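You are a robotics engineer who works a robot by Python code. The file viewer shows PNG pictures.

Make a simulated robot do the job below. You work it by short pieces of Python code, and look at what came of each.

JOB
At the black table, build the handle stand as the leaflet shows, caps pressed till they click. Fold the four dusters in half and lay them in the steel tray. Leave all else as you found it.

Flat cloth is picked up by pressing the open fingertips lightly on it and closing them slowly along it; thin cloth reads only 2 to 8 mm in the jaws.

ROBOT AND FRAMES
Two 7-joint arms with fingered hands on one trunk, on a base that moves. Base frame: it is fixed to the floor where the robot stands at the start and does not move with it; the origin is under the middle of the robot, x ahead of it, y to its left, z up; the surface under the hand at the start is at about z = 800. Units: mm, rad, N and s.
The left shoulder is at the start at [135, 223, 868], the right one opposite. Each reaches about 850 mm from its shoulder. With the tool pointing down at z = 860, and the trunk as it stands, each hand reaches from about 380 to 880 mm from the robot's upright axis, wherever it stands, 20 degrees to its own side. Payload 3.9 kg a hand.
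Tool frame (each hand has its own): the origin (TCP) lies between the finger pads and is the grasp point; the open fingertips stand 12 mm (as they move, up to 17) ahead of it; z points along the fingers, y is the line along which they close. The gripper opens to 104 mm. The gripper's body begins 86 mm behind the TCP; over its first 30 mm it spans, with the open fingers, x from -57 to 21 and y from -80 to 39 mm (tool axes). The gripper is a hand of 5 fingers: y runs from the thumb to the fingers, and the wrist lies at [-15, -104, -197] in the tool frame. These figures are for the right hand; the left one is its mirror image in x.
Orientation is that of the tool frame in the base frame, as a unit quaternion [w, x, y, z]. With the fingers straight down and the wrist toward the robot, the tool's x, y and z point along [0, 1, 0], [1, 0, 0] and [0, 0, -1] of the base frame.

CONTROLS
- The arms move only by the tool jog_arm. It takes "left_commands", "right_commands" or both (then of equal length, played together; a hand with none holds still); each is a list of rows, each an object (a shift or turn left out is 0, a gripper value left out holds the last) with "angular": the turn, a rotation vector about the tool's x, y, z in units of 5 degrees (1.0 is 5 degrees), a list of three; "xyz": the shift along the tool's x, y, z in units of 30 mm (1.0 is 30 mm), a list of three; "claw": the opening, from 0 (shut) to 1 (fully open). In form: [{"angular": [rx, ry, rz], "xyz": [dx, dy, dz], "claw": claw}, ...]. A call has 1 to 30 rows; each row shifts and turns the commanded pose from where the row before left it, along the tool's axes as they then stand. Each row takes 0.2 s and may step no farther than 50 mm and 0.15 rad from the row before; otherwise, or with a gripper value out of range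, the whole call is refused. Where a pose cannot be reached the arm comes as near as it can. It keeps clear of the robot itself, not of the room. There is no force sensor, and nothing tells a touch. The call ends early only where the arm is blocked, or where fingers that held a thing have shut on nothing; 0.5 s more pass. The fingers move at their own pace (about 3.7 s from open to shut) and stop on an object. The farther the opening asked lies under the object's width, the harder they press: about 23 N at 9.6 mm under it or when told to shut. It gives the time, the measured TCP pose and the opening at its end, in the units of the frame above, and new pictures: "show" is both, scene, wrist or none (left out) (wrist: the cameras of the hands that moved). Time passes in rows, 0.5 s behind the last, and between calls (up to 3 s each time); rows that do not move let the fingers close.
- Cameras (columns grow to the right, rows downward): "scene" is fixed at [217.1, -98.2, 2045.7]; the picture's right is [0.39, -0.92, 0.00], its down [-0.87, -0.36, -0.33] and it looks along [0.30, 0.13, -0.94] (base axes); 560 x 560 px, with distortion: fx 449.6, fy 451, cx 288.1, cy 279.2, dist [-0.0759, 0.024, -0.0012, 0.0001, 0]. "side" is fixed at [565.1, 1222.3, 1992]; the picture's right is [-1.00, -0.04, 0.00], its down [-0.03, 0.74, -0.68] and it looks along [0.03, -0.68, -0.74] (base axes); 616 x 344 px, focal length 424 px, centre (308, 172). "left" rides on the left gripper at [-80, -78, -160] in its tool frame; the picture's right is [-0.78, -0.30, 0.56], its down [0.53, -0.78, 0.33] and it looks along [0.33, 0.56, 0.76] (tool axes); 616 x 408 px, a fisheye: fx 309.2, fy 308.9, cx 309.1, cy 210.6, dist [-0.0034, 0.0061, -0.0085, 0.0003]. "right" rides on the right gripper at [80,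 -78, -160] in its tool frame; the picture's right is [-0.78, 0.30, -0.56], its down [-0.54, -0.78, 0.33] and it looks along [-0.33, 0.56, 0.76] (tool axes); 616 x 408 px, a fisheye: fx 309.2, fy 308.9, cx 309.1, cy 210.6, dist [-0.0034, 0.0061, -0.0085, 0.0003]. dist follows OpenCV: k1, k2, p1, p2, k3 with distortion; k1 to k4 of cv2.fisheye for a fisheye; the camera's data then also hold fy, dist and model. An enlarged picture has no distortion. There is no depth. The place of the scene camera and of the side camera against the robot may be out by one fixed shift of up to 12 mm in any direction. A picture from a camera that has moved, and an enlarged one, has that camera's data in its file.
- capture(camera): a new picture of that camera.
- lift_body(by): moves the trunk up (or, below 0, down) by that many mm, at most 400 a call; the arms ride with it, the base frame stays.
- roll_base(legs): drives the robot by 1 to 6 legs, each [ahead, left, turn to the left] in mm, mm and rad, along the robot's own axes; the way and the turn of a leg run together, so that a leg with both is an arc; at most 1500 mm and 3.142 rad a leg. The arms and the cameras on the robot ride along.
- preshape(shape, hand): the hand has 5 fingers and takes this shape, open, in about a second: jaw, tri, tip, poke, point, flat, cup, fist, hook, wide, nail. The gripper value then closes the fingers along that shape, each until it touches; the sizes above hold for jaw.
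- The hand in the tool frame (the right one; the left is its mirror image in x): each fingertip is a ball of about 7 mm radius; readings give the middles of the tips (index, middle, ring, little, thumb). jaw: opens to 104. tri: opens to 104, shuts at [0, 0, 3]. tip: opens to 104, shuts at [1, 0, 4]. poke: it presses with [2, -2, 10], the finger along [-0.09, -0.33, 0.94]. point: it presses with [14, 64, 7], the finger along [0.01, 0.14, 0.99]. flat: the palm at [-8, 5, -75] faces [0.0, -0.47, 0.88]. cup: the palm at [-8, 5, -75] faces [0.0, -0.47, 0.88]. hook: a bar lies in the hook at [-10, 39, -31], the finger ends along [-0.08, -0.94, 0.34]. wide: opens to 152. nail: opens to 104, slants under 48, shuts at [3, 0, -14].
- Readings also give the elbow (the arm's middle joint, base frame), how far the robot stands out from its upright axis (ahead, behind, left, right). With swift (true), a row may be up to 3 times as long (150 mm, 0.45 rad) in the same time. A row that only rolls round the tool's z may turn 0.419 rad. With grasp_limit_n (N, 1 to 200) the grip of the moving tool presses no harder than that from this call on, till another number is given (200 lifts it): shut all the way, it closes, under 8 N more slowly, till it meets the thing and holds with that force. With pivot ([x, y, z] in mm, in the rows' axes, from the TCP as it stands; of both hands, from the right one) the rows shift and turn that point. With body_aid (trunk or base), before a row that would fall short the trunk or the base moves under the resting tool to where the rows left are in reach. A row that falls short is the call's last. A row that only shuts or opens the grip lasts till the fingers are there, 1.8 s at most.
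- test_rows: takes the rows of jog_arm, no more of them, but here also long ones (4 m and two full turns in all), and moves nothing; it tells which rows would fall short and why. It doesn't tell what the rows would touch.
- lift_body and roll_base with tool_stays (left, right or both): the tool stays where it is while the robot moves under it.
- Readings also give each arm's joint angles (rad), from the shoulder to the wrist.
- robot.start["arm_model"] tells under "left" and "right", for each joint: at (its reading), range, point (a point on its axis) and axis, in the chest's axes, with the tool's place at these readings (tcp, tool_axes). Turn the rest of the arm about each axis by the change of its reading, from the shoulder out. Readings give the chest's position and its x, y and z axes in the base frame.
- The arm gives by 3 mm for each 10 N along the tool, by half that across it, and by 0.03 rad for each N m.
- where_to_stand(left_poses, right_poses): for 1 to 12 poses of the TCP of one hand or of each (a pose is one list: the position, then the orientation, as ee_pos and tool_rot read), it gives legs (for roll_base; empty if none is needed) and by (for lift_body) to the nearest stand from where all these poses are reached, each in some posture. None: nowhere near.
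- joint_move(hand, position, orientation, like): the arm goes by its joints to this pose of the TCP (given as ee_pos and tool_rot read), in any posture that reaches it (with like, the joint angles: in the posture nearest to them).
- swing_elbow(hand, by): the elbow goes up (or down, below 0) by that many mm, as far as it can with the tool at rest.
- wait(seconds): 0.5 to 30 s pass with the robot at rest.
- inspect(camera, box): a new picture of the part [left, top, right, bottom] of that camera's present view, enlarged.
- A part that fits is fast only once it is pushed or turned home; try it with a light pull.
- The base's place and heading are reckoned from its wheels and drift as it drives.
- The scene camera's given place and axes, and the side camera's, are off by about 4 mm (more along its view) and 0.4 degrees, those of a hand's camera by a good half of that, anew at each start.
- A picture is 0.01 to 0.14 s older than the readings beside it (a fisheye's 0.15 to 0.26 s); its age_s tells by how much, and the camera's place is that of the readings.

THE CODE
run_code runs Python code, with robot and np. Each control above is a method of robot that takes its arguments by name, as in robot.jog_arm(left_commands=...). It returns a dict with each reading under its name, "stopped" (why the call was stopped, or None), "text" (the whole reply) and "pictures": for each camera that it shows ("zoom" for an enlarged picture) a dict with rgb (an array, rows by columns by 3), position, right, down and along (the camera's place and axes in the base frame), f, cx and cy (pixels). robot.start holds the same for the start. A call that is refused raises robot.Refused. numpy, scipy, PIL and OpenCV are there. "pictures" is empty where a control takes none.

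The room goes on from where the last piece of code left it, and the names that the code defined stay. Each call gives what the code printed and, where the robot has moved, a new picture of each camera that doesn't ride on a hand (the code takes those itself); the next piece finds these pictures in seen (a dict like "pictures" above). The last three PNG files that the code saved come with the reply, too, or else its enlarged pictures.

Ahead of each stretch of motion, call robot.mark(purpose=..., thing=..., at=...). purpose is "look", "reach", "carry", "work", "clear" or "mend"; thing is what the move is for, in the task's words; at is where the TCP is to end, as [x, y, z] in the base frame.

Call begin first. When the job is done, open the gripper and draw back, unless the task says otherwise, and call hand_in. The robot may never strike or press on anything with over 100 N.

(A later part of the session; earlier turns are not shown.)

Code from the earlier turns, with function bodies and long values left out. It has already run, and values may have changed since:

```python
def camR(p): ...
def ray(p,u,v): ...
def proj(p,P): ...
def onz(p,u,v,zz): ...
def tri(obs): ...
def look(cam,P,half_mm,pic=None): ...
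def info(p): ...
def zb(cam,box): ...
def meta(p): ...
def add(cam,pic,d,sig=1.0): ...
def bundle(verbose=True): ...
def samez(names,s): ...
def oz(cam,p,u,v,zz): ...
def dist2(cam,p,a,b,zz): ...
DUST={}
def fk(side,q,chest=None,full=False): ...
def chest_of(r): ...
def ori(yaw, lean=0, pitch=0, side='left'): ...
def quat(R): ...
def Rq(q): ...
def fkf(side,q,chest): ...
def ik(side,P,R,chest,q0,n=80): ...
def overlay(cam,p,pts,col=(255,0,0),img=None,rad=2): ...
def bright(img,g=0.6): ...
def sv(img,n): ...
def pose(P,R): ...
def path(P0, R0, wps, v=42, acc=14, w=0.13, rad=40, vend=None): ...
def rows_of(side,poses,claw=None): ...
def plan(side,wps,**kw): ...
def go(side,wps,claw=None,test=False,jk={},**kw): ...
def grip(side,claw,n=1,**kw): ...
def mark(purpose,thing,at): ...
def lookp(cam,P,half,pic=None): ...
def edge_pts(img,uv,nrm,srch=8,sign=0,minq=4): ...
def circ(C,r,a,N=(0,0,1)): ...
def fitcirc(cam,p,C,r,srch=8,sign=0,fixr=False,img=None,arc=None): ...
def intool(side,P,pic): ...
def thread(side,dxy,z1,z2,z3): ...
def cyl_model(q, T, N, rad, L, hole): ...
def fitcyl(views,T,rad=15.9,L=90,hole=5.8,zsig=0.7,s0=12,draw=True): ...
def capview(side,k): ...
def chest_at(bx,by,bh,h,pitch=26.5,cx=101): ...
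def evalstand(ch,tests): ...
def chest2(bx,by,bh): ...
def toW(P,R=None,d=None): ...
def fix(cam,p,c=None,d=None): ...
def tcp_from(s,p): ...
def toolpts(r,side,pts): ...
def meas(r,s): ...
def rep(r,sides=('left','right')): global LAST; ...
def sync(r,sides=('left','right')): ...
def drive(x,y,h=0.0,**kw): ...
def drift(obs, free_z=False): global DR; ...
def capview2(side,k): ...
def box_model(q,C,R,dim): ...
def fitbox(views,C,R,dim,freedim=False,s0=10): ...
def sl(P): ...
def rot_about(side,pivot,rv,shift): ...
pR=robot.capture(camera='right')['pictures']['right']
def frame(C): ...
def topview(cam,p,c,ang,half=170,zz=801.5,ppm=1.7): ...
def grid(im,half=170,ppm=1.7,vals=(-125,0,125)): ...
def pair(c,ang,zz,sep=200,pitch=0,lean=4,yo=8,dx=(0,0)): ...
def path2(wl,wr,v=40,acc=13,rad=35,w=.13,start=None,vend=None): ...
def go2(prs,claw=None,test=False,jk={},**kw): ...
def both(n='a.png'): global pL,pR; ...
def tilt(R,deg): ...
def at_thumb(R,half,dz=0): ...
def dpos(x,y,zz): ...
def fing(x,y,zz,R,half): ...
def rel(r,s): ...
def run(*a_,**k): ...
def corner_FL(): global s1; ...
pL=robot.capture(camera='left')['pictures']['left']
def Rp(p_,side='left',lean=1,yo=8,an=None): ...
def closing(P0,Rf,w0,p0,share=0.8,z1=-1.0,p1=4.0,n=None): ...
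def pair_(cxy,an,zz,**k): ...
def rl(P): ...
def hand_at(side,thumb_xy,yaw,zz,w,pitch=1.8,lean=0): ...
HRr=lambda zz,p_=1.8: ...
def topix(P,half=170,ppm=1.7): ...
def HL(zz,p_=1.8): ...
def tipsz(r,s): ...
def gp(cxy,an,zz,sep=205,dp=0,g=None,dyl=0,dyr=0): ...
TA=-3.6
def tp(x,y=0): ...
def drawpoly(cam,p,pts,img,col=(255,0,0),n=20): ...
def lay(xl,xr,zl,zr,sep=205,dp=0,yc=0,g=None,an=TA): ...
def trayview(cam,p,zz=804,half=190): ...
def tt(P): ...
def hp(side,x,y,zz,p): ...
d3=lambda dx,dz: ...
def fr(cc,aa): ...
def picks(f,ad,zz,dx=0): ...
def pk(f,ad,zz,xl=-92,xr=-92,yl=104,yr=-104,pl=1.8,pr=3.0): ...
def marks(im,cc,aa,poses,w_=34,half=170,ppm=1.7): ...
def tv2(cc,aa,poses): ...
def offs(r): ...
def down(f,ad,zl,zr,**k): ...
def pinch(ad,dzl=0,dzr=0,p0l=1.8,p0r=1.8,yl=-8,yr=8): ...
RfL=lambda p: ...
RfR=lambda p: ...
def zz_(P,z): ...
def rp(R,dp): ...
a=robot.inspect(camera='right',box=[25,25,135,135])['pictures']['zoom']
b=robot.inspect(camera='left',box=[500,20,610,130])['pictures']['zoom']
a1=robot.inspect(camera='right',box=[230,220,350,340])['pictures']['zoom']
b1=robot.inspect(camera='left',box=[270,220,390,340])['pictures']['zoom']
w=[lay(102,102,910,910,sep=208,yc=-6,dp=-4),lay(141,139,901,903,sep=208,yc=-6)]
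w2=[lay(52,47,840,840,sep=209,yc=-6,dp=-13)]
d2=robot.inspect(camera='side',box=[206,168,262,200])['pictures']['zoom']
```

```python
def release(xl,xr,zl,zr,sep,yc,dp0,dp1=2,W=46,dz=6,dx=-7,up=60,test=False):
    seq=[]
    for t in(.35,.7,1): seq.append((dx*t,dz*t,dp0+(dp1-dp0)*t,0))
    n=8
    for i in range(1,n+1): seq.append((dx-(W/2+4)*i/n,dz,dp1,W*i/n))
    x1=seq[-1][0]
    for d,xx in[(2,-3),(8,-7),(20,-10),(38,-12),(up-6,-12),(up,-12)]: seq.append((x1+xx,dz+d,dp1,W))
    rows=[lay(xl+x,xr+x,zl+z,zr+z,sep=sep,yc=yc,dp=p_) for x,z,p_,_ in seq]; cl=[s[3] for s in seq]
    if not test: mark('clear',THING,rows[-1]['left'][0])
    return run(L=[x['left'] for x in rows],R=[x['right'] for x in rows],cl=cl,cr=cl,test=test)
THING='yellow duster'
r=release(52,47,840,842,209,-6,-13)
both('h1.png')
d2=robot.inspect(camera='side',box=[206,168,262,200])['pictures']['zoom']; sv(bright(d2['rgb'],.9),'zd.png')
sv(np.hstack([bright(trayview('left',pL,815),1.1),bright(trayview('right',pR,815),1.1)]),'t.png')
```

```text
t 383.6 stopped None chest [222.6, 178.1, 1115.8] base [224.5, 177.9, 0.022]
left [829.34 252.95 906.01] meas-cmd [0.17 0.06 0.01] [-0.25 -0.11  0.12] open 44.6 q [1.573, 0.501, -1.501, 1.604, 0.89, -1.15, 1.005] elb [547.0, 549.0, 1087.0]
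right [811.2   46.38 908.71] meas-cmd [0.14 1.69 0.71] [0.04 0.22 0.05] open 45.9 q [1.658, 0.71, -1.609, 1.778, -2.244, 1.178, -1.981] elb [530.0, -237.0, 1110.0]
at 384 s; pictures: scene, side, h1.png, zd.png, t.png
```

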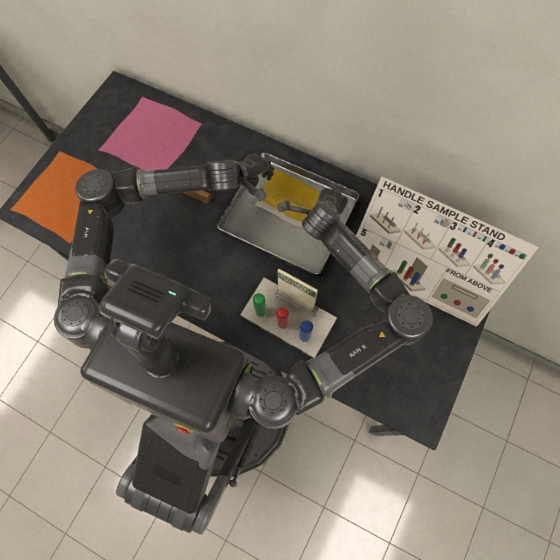

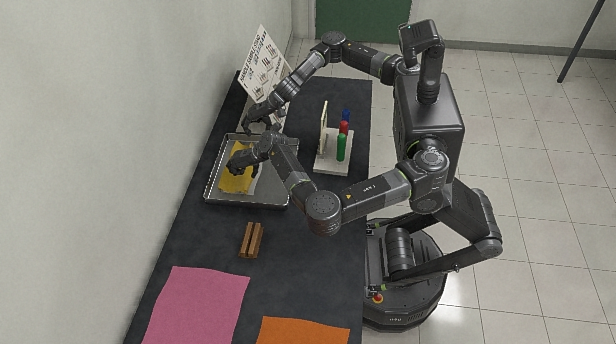

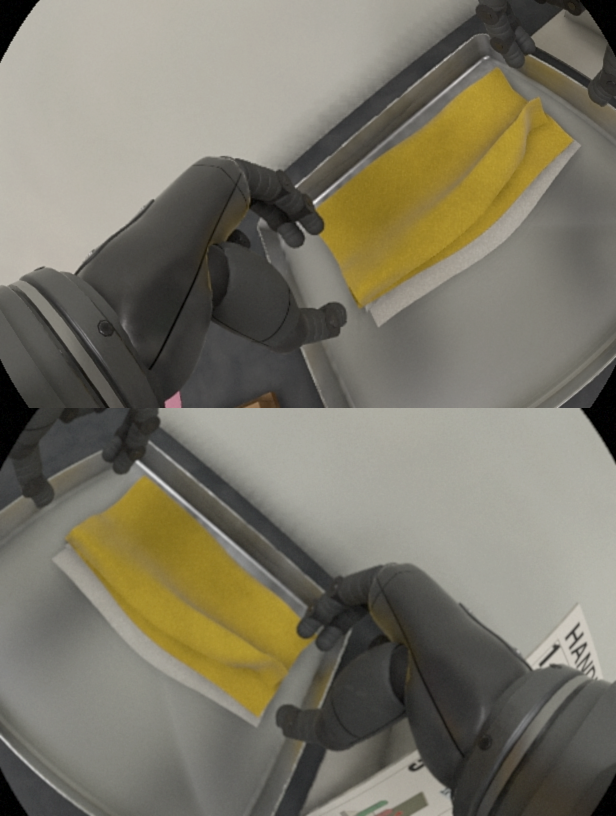

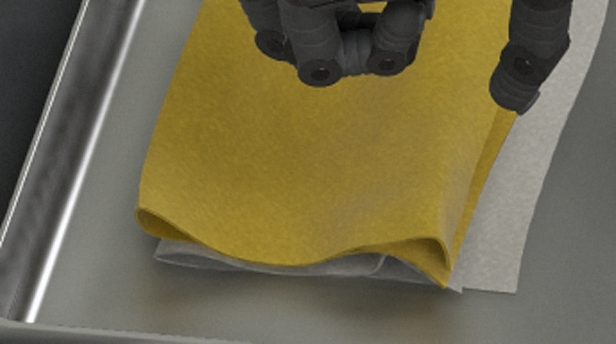

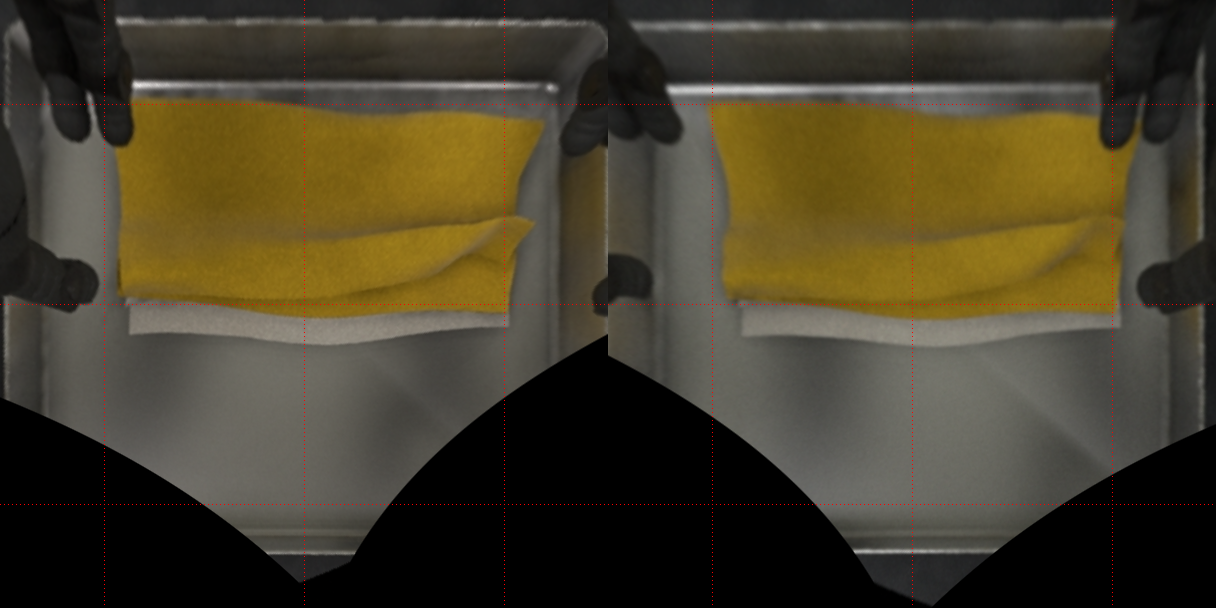

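```python
b=robot.inspect(camera='left',box=[480,70,600,190])['pictures']['zoom']
a1=robot.inspect(camera='right',box=[210,215,330,335])['pictures']['zoom']
sv(np.hstack([bright(b['rgb'],1.),bright(a1['rgb'],1.)]),'za.png')
e=robot.inspect(camera='scene',box=[250,165,350,245])['pictures']['zoom']; sv(bright(e['rgb'],.9),'zc.png')
d2=robot.inspect(camera='side',box=[222,135,278,167])['pictures']['zoom']; sv(bright(d2['rgb'],.9),'zd.png')
```

```text
at 384 s; pictures: za.png, zc.png, zd.png
```

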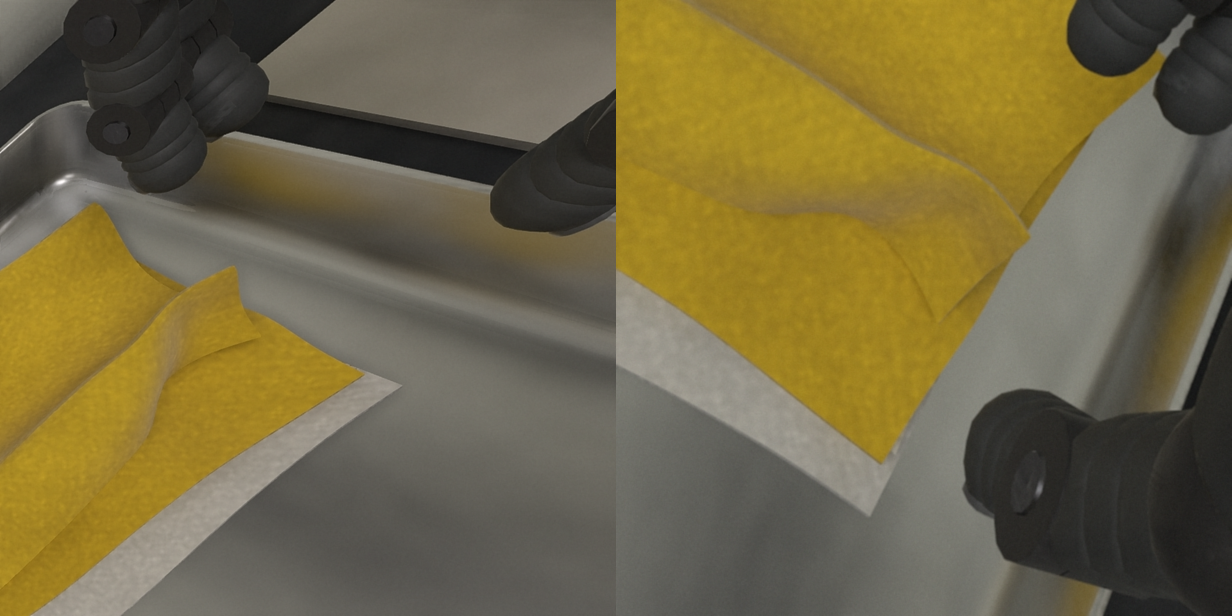

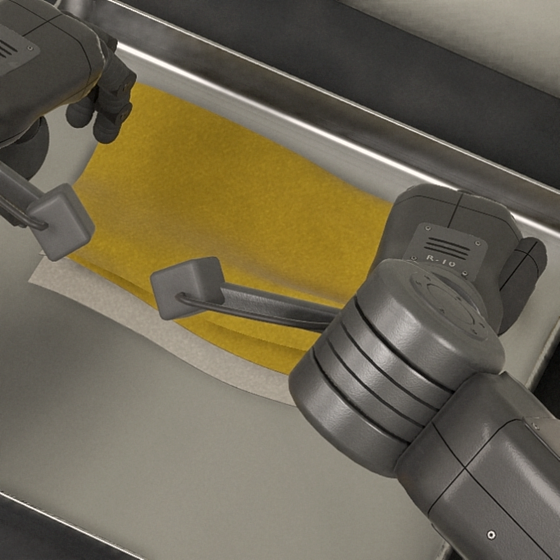

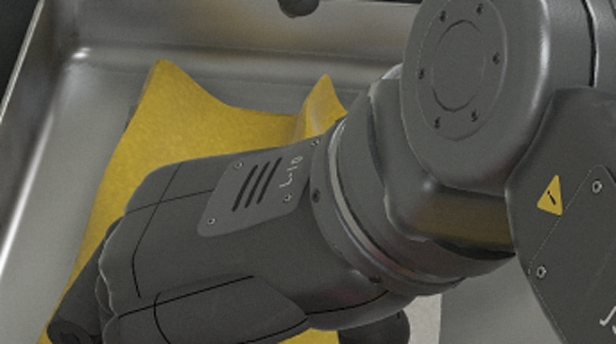

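```python
for nm,o in [('apex',[('left',b,235,267),('right',a1,412,238)]),('apex s',[('left',b,235,267),('side',d2,328,73)]),('top corner',[('left',b,258,339),('right',a1,318,322)]),('bottom corner',[('left',b,364,375),('right',a1,267,463)]),('edge dent',[('left',b,168,381),('right',a1,243,221)]),('fold',[('left',b,97,203),('side',d2,160,60)])]:
    P,e_=tri([(fix(c_,p_),u,v) for c_,p_,u,v in o]); print(nm,tt(P),e_)
print(tt(meas(r,'right')[0]),tt(meas(r,'left')[0]))
```

```text
apex [  32.3 -122.9  844.1] [0.22 0.22]
apex s [  27.1 -116.5  854.5] [1.24 1.24]
top corner [  22.5 -124.5  815.1] [0. 0.]
bottom corner [  -3.6 -131.1  808.2] [0.34 0.34]
edge dent [  30.7 -101.4  813.2] [0.25 0.25]
fold [  96.1 -136.5  835.2] [1.48 1.48]
[   1.  -108.8  908.7] [  6.2  98.5 906. ]
at 384 s; pictures: none, as the robot has not moved
```

```python
def hr(x,y,zz,p,yaw=8): return (np.r_[tp(x,y),zz],ori(TA+yaw,0,p,'right'))
mark('mend','yellow duster',hr(35,-114,838,-8)[0])
r=go('right',[hr(33,-113,868,-6),hr(35,-114,838,-8)],claw=27,v=22,acc=8,rad=20)
r=run(R=[hr(35,-114,838,-8)]*6,cr=[21,15,9,3,0,0])
print(r['right_fingertips'])
both('h1.png')
b=robot.inspect(camera='left',box=[480,60,600,180])['pictures']['zoom']
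a1=robot.inspect(camera='right',box=[230,215,350,335])['pictures']['zoom']
sv(np.hstack([bright(b['rgb'],1.),bright(a1['rgb'],1.)]),'za.png')
go('right',[hr(31,-115,851,-20),hr(22,-117,846,-35),hr(21,-117,833,-35)],claw=0,test=True,v=15,acc=6,rad=10)
```

```text
t 385.2 stopped None chest [222.9, 178.3, 1115.8] base [224.5, 177.8, 0.022]
right [845.09  40.63 839.01] meas-cmd [0.32 1.6  1.01] [-0.09  0.03  0.06] open 26.4 q [1.576, 0.562, -1.628, 1.395, -2.021, 1.112, -2.246] elb [555.0, -195.0, 1086.0]
t 389.0 stopped None chest [222.8, 178.3, 1115.8] base [224.5, 177.9, 0.022]
right [844.99  40.63 839.21] meas-cmd [0.22 1.6  1.21] [-0.08 -0.13  0.06] open 0.3 q [1.576, 0.562, -1.628, 1.396, -2.021, 1.112, -2.244] elb [555.0, -195.0, 1086.0]
[[10.1, 6.1, 3.2], [-12.1, 3.2, 2.2], [-25.3, -6.8, -62.7], [-36.2, -7.5, -67.9], [0.5, -3.9, 1.9]]
every row is in reach
right fingertips at the last pose, as now bent (base frame): [[831.0, 48.0, 828.0], [831.0, 26.0, 831.0], [862.0, 15.0, 890.0], [865.0, 4.0, 895.0], [824.0, 37.0, 835.0]] rows 7
at 389 s; pictures: scene, side, h1.png, za.png
```

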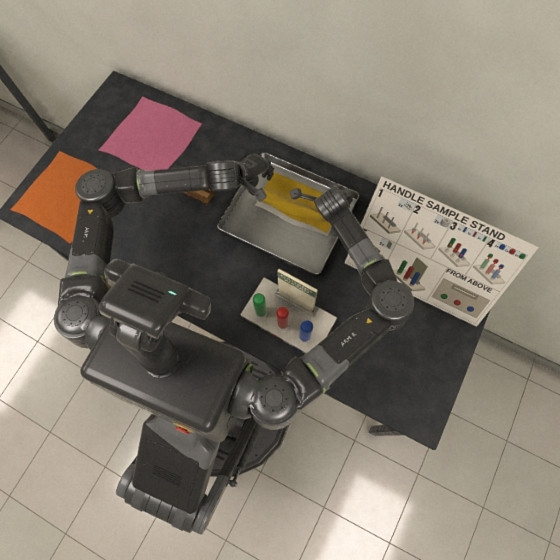

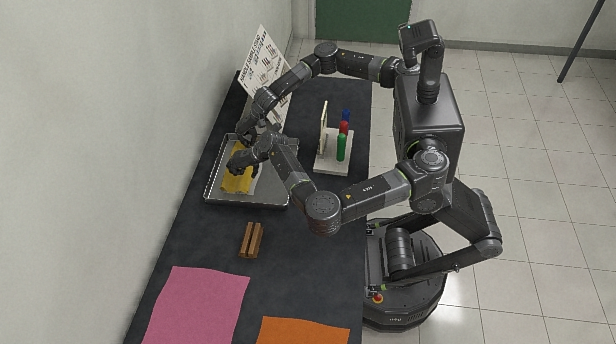

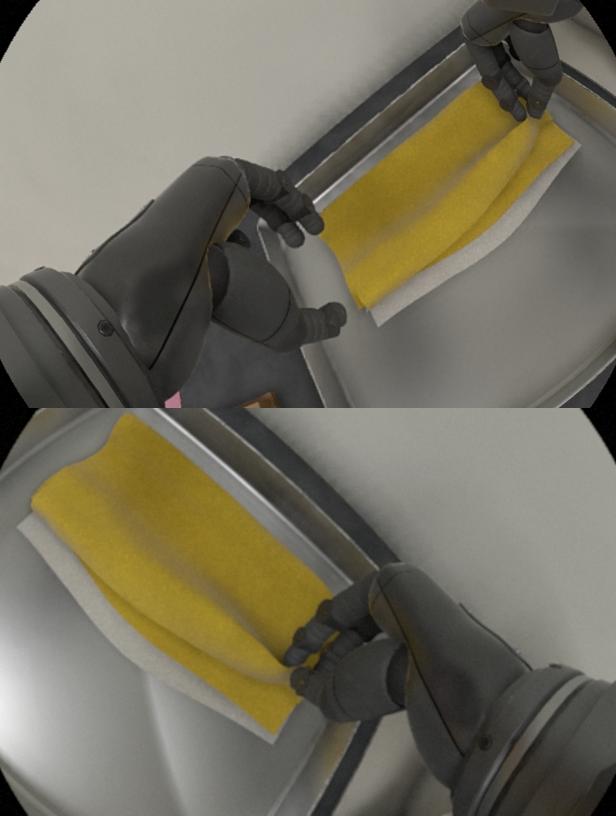

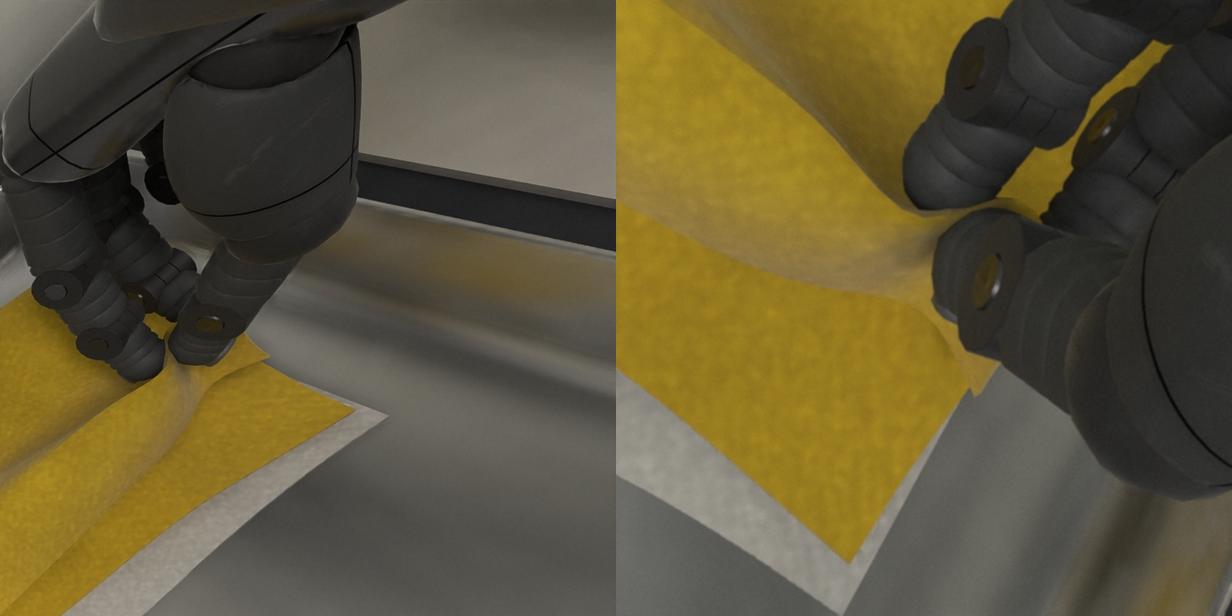

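```python
r=go('right',[hr(31,-115,851,-20),hr(22,-117,846,-35),hr(21,-117,833,-35)],claw=0,v=15,acc=6,rad=10)
both('h1.png')
b=robot.inspect(camera='left',box=[480,60,600,180])['pictures']['zoom']
a1=robot.inspect(camera='right',box=[230,215,350,335])['pictures']['zoom']
sv(np.hstack([bright(b['rgb'],1.),bright(a1['rgb'],1.)]),'za.png')
sv(np.hstack([bright(trayview('left',pL,812),1.1),bright(trayview('right',pR,812),1.1)]),'t.png')
```

```text
t 391.0 stopped None chest [223.0, 178.6, 1115.8] base [224.5, 177.8, 0.022]
right [830.99  38.75 834.41] meas-cmd [0.38 1.84 1.41] [ 0.03 -0.08 -0.09] open 0.3 q [1.574, 0.288, -1.58, 0.798, -1.627, 1.45, -2.684] elb [585.0, -111.0, 1084.0]
at 391 s; pictures: scene, side, h1.png, za.png, t.png
```

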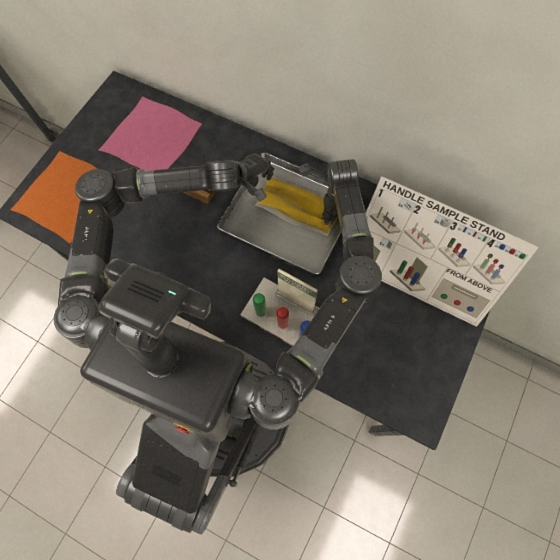

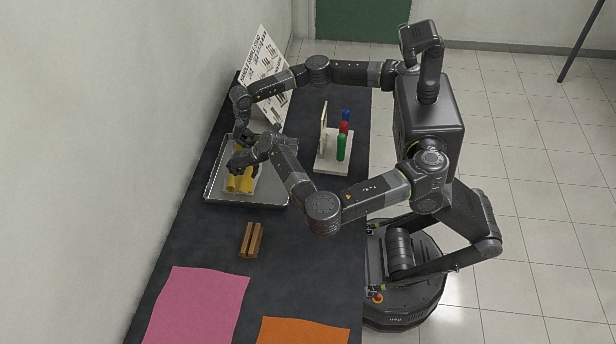

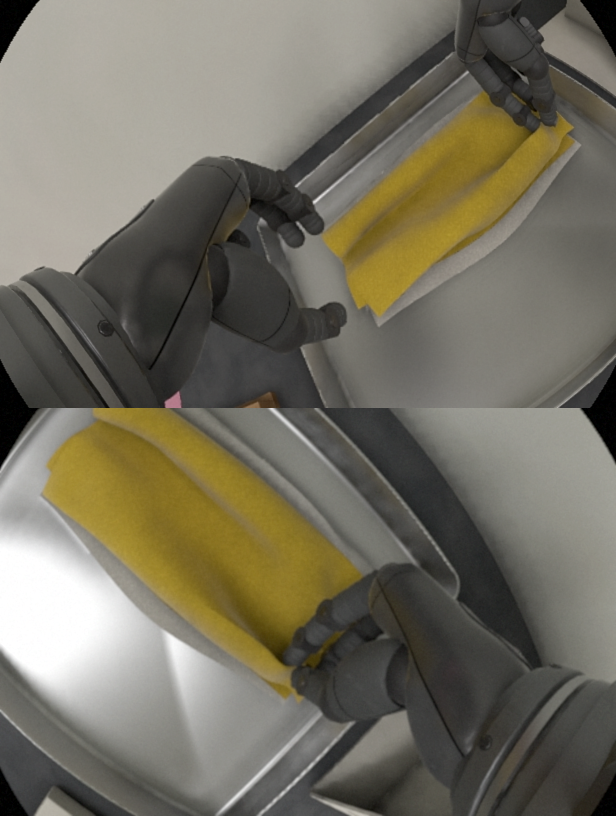

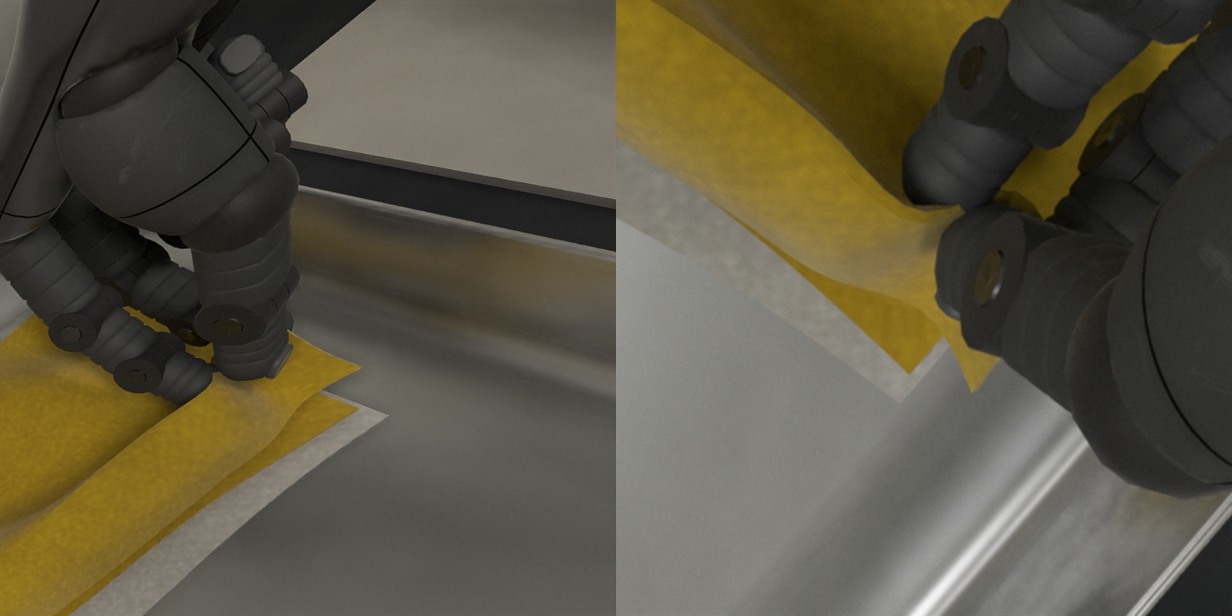

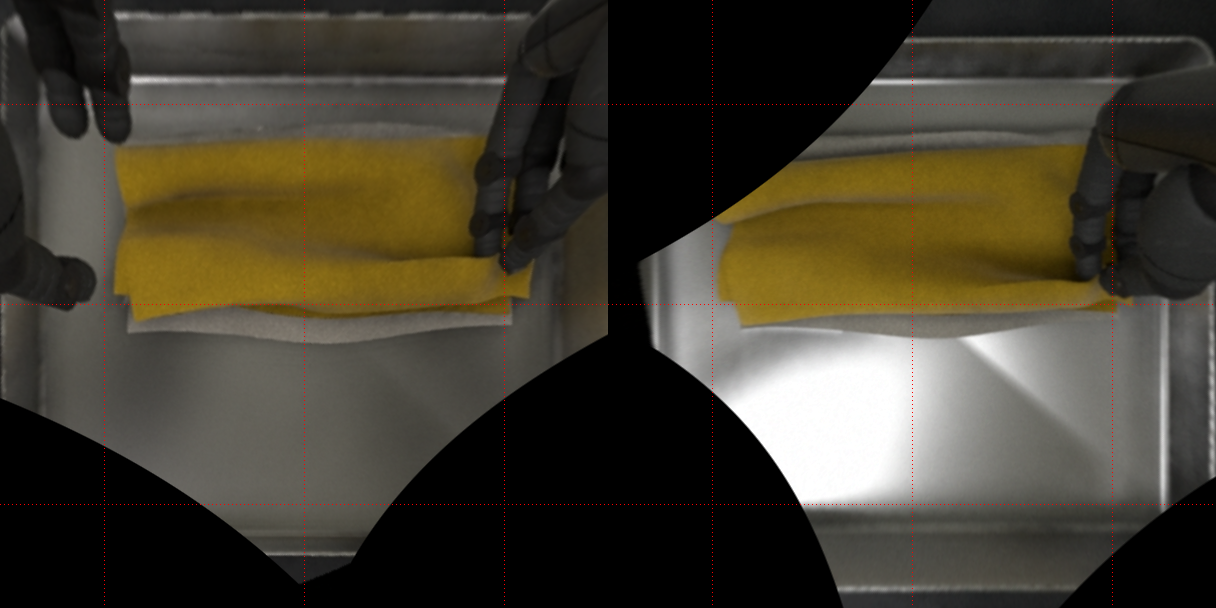

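```python
d2=robot.inspect(camera='side',box=[206,168,262,200])['pictures']['zoom']; sv(bright(d2['rgb'],.9),'zd.png')
e=robot.inspect(camera='scene',box=[250,165,350,245])['pictures']['zoom']; sv(bright(e['rgb'],.9),'zc.png')
b=robot.inspect(camera='left',box=[300,200,430,330])['pictures']['zoom']; sv(b['rgb'],'za.png')
```

```text
at 391 s; pictures: zd.png, zc.png, za.png
```

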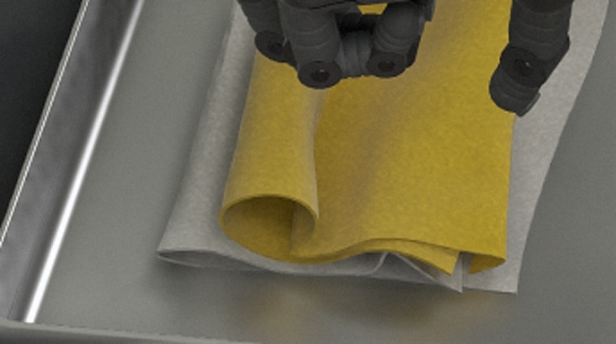

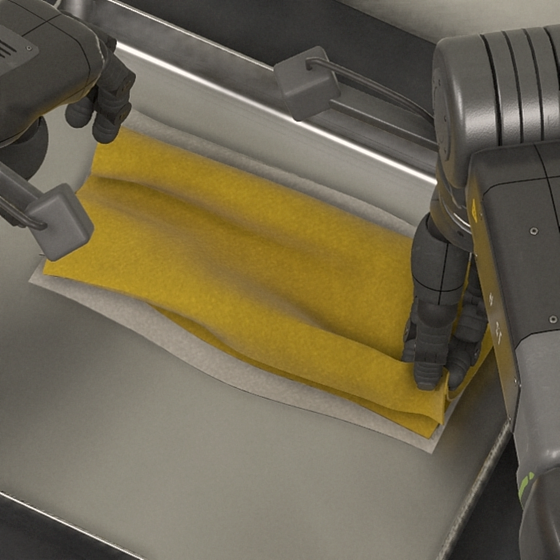

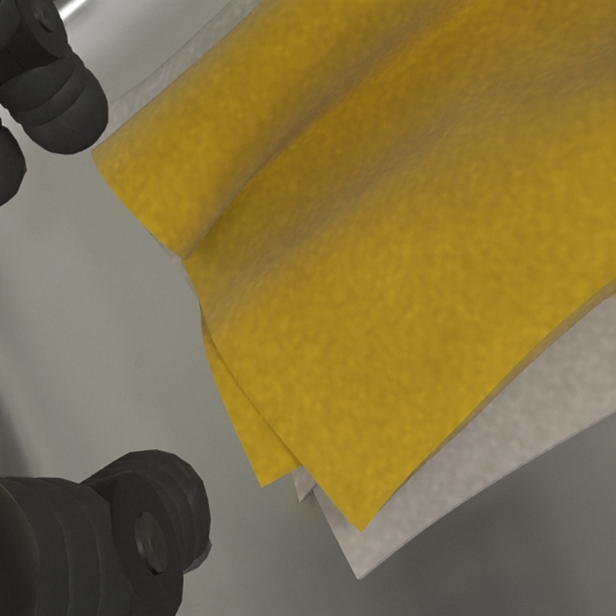

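```python
ims=[]
for i in range(3):
    robot.wait(seconds=2)
    d2=robot.inspect(camera='side',box=[206,168,262,200])['pictures']['zoom']; ims.append(bright(d2['rgb'],.9))
sv(np.vstack(ims),'zd.png')
both('h1.png')
sv(np.hstack([bright(trayview('left',pL,812),1.1),bright(trayview('right',pR,812),1.1)]),'t.png')
```

```text
at 397 s; pictures: scene, side, zd.png, h1.png, t.png
```

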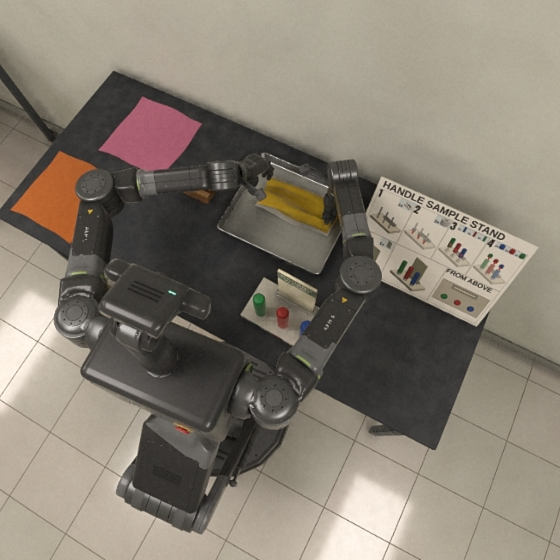

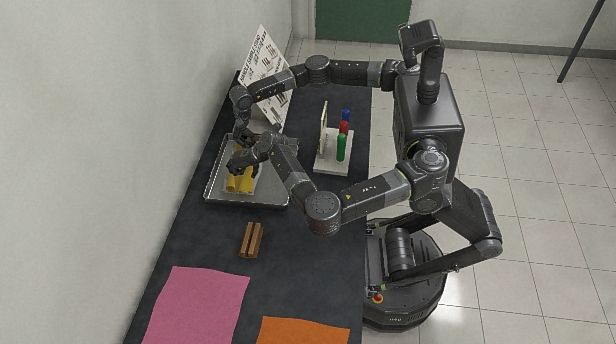

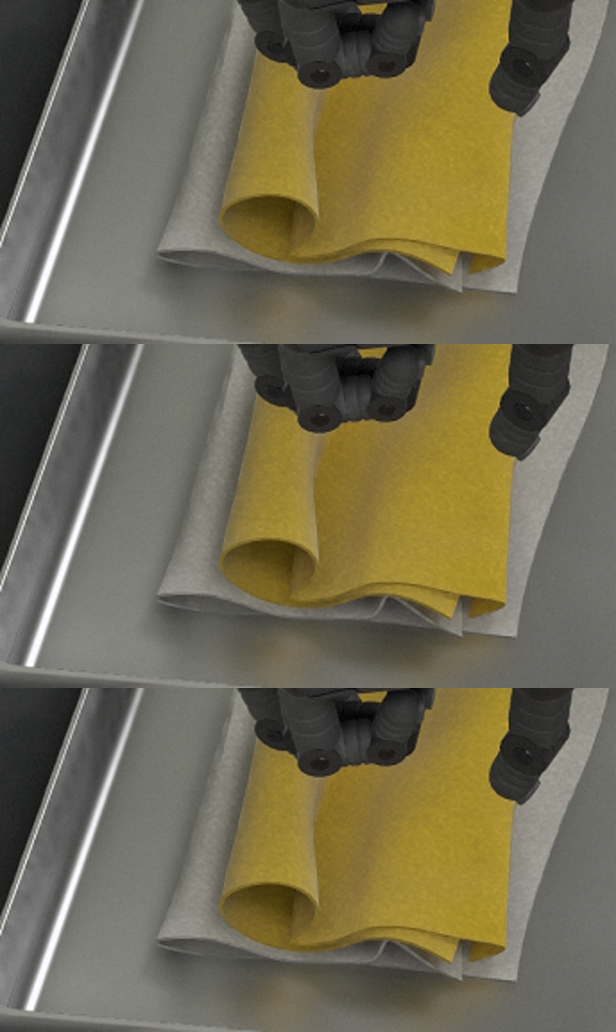

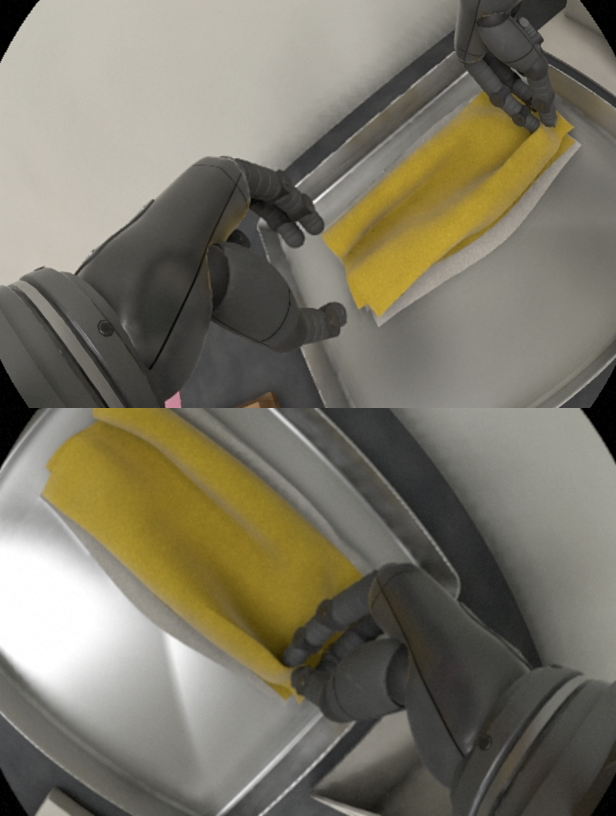

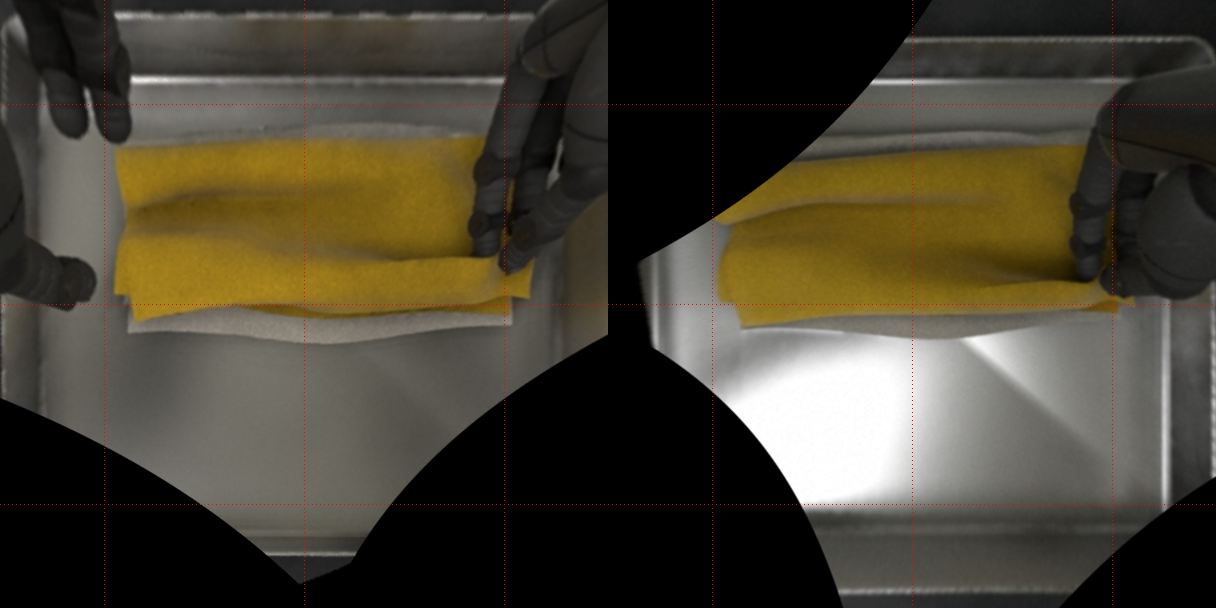

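```python
def hl(x,y,zz,p,yaw=-8): return (np.r_[tp(x,y),zz],ori(TA+yaw,0,p,'left'))
mark('mend','yellow duster',hr(100,-105,828,0)[0])
Rr=[hr(21-2.2*i,-117,833+1.6*i,-35) for i in range(1,5)]+[hr(12,-117,844,-33),hr(12,-116,852,-27),hr(14,-114,860,-20),hr(17,-111,864,-13),hr(20,-108,862,-7),hr(23,-106,854,-2),hr(25,-105,844,0)]
cr=[6,12,18,22,22,22,16,10,5,0,0]
zl=[906,905,903,899,894,888,881,873,864,854,844]
L=[hl(6+19*(i+1)/11,98.5-8.5*(i+1)/11,zl[i],5-5*(i+1)/11) for i in range(11)]
cl=[40,35,30,25,20,15,10,5,0,0,0]
r=run(L=L,R=Rr,cl=cl,cr=cr)
both('h1.png')
d2=robot.inspect(camera='side',box=[206,168,262,200])['pictures']['zoom']; sv(bright(d2['rgb'],.9),'zd.png')
sv(np.hstack([bright(trayview('left',pL,815),1.1),bright(trayview('right',pR,815),1.1)]),'t.png')
```

```text
t 399.8 stopped None chest [222.8, 177.9, 1115.8] base [224.5, 177.9, 0.022]
left [847.53 243.42 844.21] meas-cmd [-0.07  0.17  0.21] [ 0.16 -0.02  0.22] open 0.0 q [1.489, 0.398, -1.52, 1.396, 0.915, -1.087, 0.915] elb [558.0, 518.0, 1060.0]
right [835.61  49.54 845.61] meas-cmd [0.25 0.91 1.61] [-0.01  0.16 -0.04] open 0.0 q [1.574, 0.618, -1.651, 1.573, -2.215, 1.079, -2.054] elb [545.0, -211.0, 1086.0]
at 401 s; pictures: scene, side, h1.png, zd.png, t.png
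```

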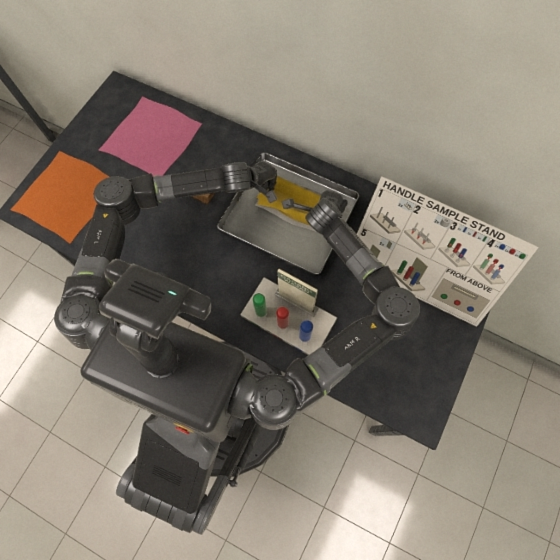

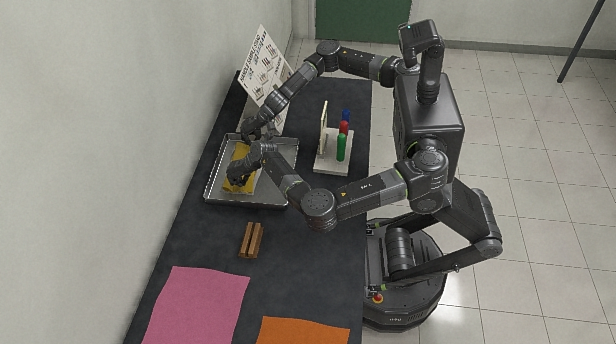

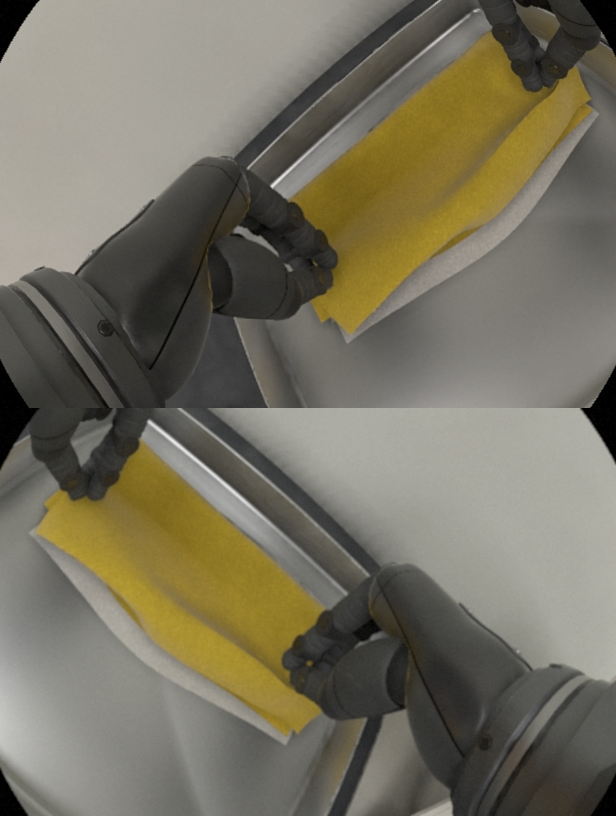

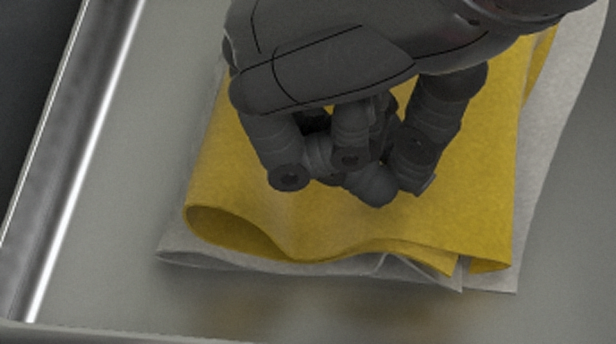

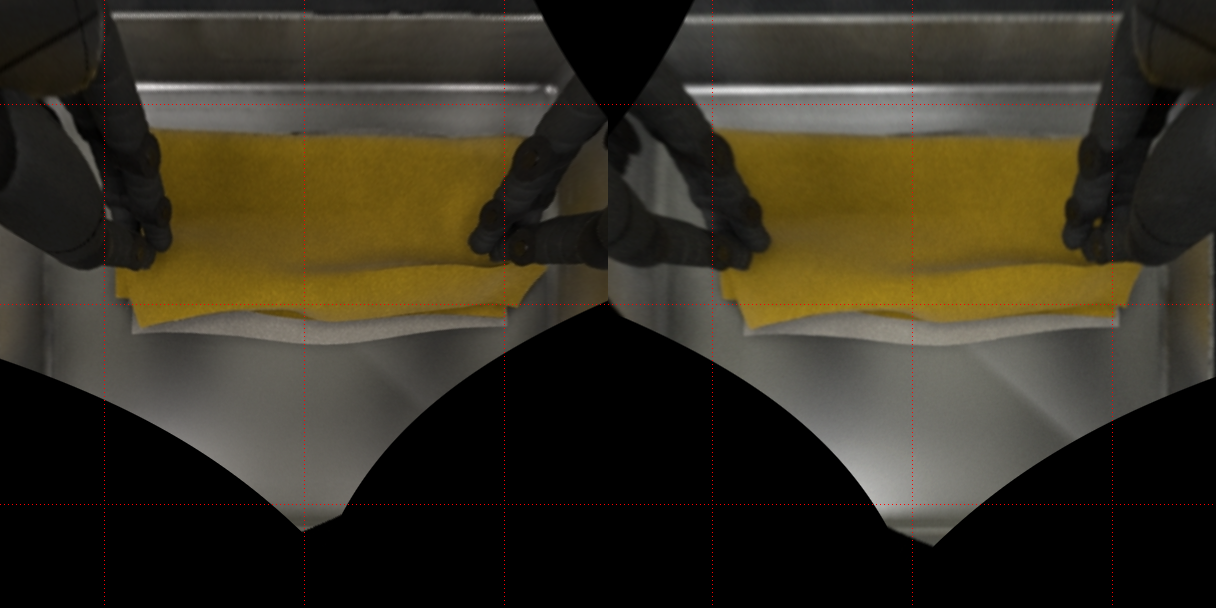

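```python
mark('clear','yellow duster',hl(5,100,905,2)[0])
w=[dict(left=hl(24,92,868,0),right=hr(24,-105,868,0)),dict(left=hl(0,100,905,2),right=hr(0,-106,905,2))]
r=go2(w,claw=40,v=25,acc=9,rad=20)
both('h1.png')
d2=robot.inspect(camera='side',box=[196,135,296,200])['pictures']['zoom']; sv(bright(d2['rgb'],.9),'zd.png')
sv(np.hstack([bright(trayview('left',pL,815),1.1),bright(trayview('right',pR,815),1.1)]),'t.png')
S=robot.capture(camera='scene')['pictures']['scene']
for zz in (0,400,800,1200,1600): print(zz,oz('scene',S,2,68,zz)[:2],oz('scene',S,50,136,zz)[:2])
cO,aO=frame(DUST['orange']); fO=fr(cO,aO); adO=np.degrees(aO); print(cO,adO)
for st in [(77,684,6),(90,640,10),(100,600,14),(80,620,10),(110,560,18)]:
    print(st,np.array(evalstand(chest2(*st),picks(fO,adO,813)+picks(fO,adO,1100,130))))
```

```text
t 402.4 stopped None chest [222.7, 178.2, 1115.3] base [224.5, 177.9, 0.022]
left [823.45 255.56 904.91] meas-cmd [ 0.17  0.76 -0.09] [-0.12  0.06  0.22] open 39.3 q [1.576, 0.496, -1.485, 1.587, 0.949, -1.189, 0.963] elb [549.0, 547.0, 1088.0]
right [810.51  50.69 907.01] meas-cmd [0.17 1.48 2.01] [ 0.09 -0.1  -0.04] open 38.9 q [1.669, 0.686, -1.607, 1.742, -2.183, 1.192, -2.011] elb [535.0, -230.0, 1112.0]
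0 [1463.08 2316.78] [1151.27 1746.3 ]
400 [1218.9  1844.54] [ 968.08 1385.64]
800 [ 974.72 1372.31] [ 784.89 1024.99]
1200 [730.55 900.08] [601.69 664.33]
1600 [486.37 427.84] [418.5  303.67]
[606.09 846.75 801.  ] -5.69725738094344
(77, 684, 6) [0.45 0.54 0.67 0.59]
(90, 640, 10) [0.51 0.46 0.68 0.56]
(100, 600, 14) [0.59 0.4  0.68 0.53]
(80, 620, 10) [0.57 0.42 0.68 0.55]
(110, 560, 18) [0.7  0.35 0.68 0.5 ]
at 402 s; pictures: scene, side, h1.png, zd.png, t.png
```

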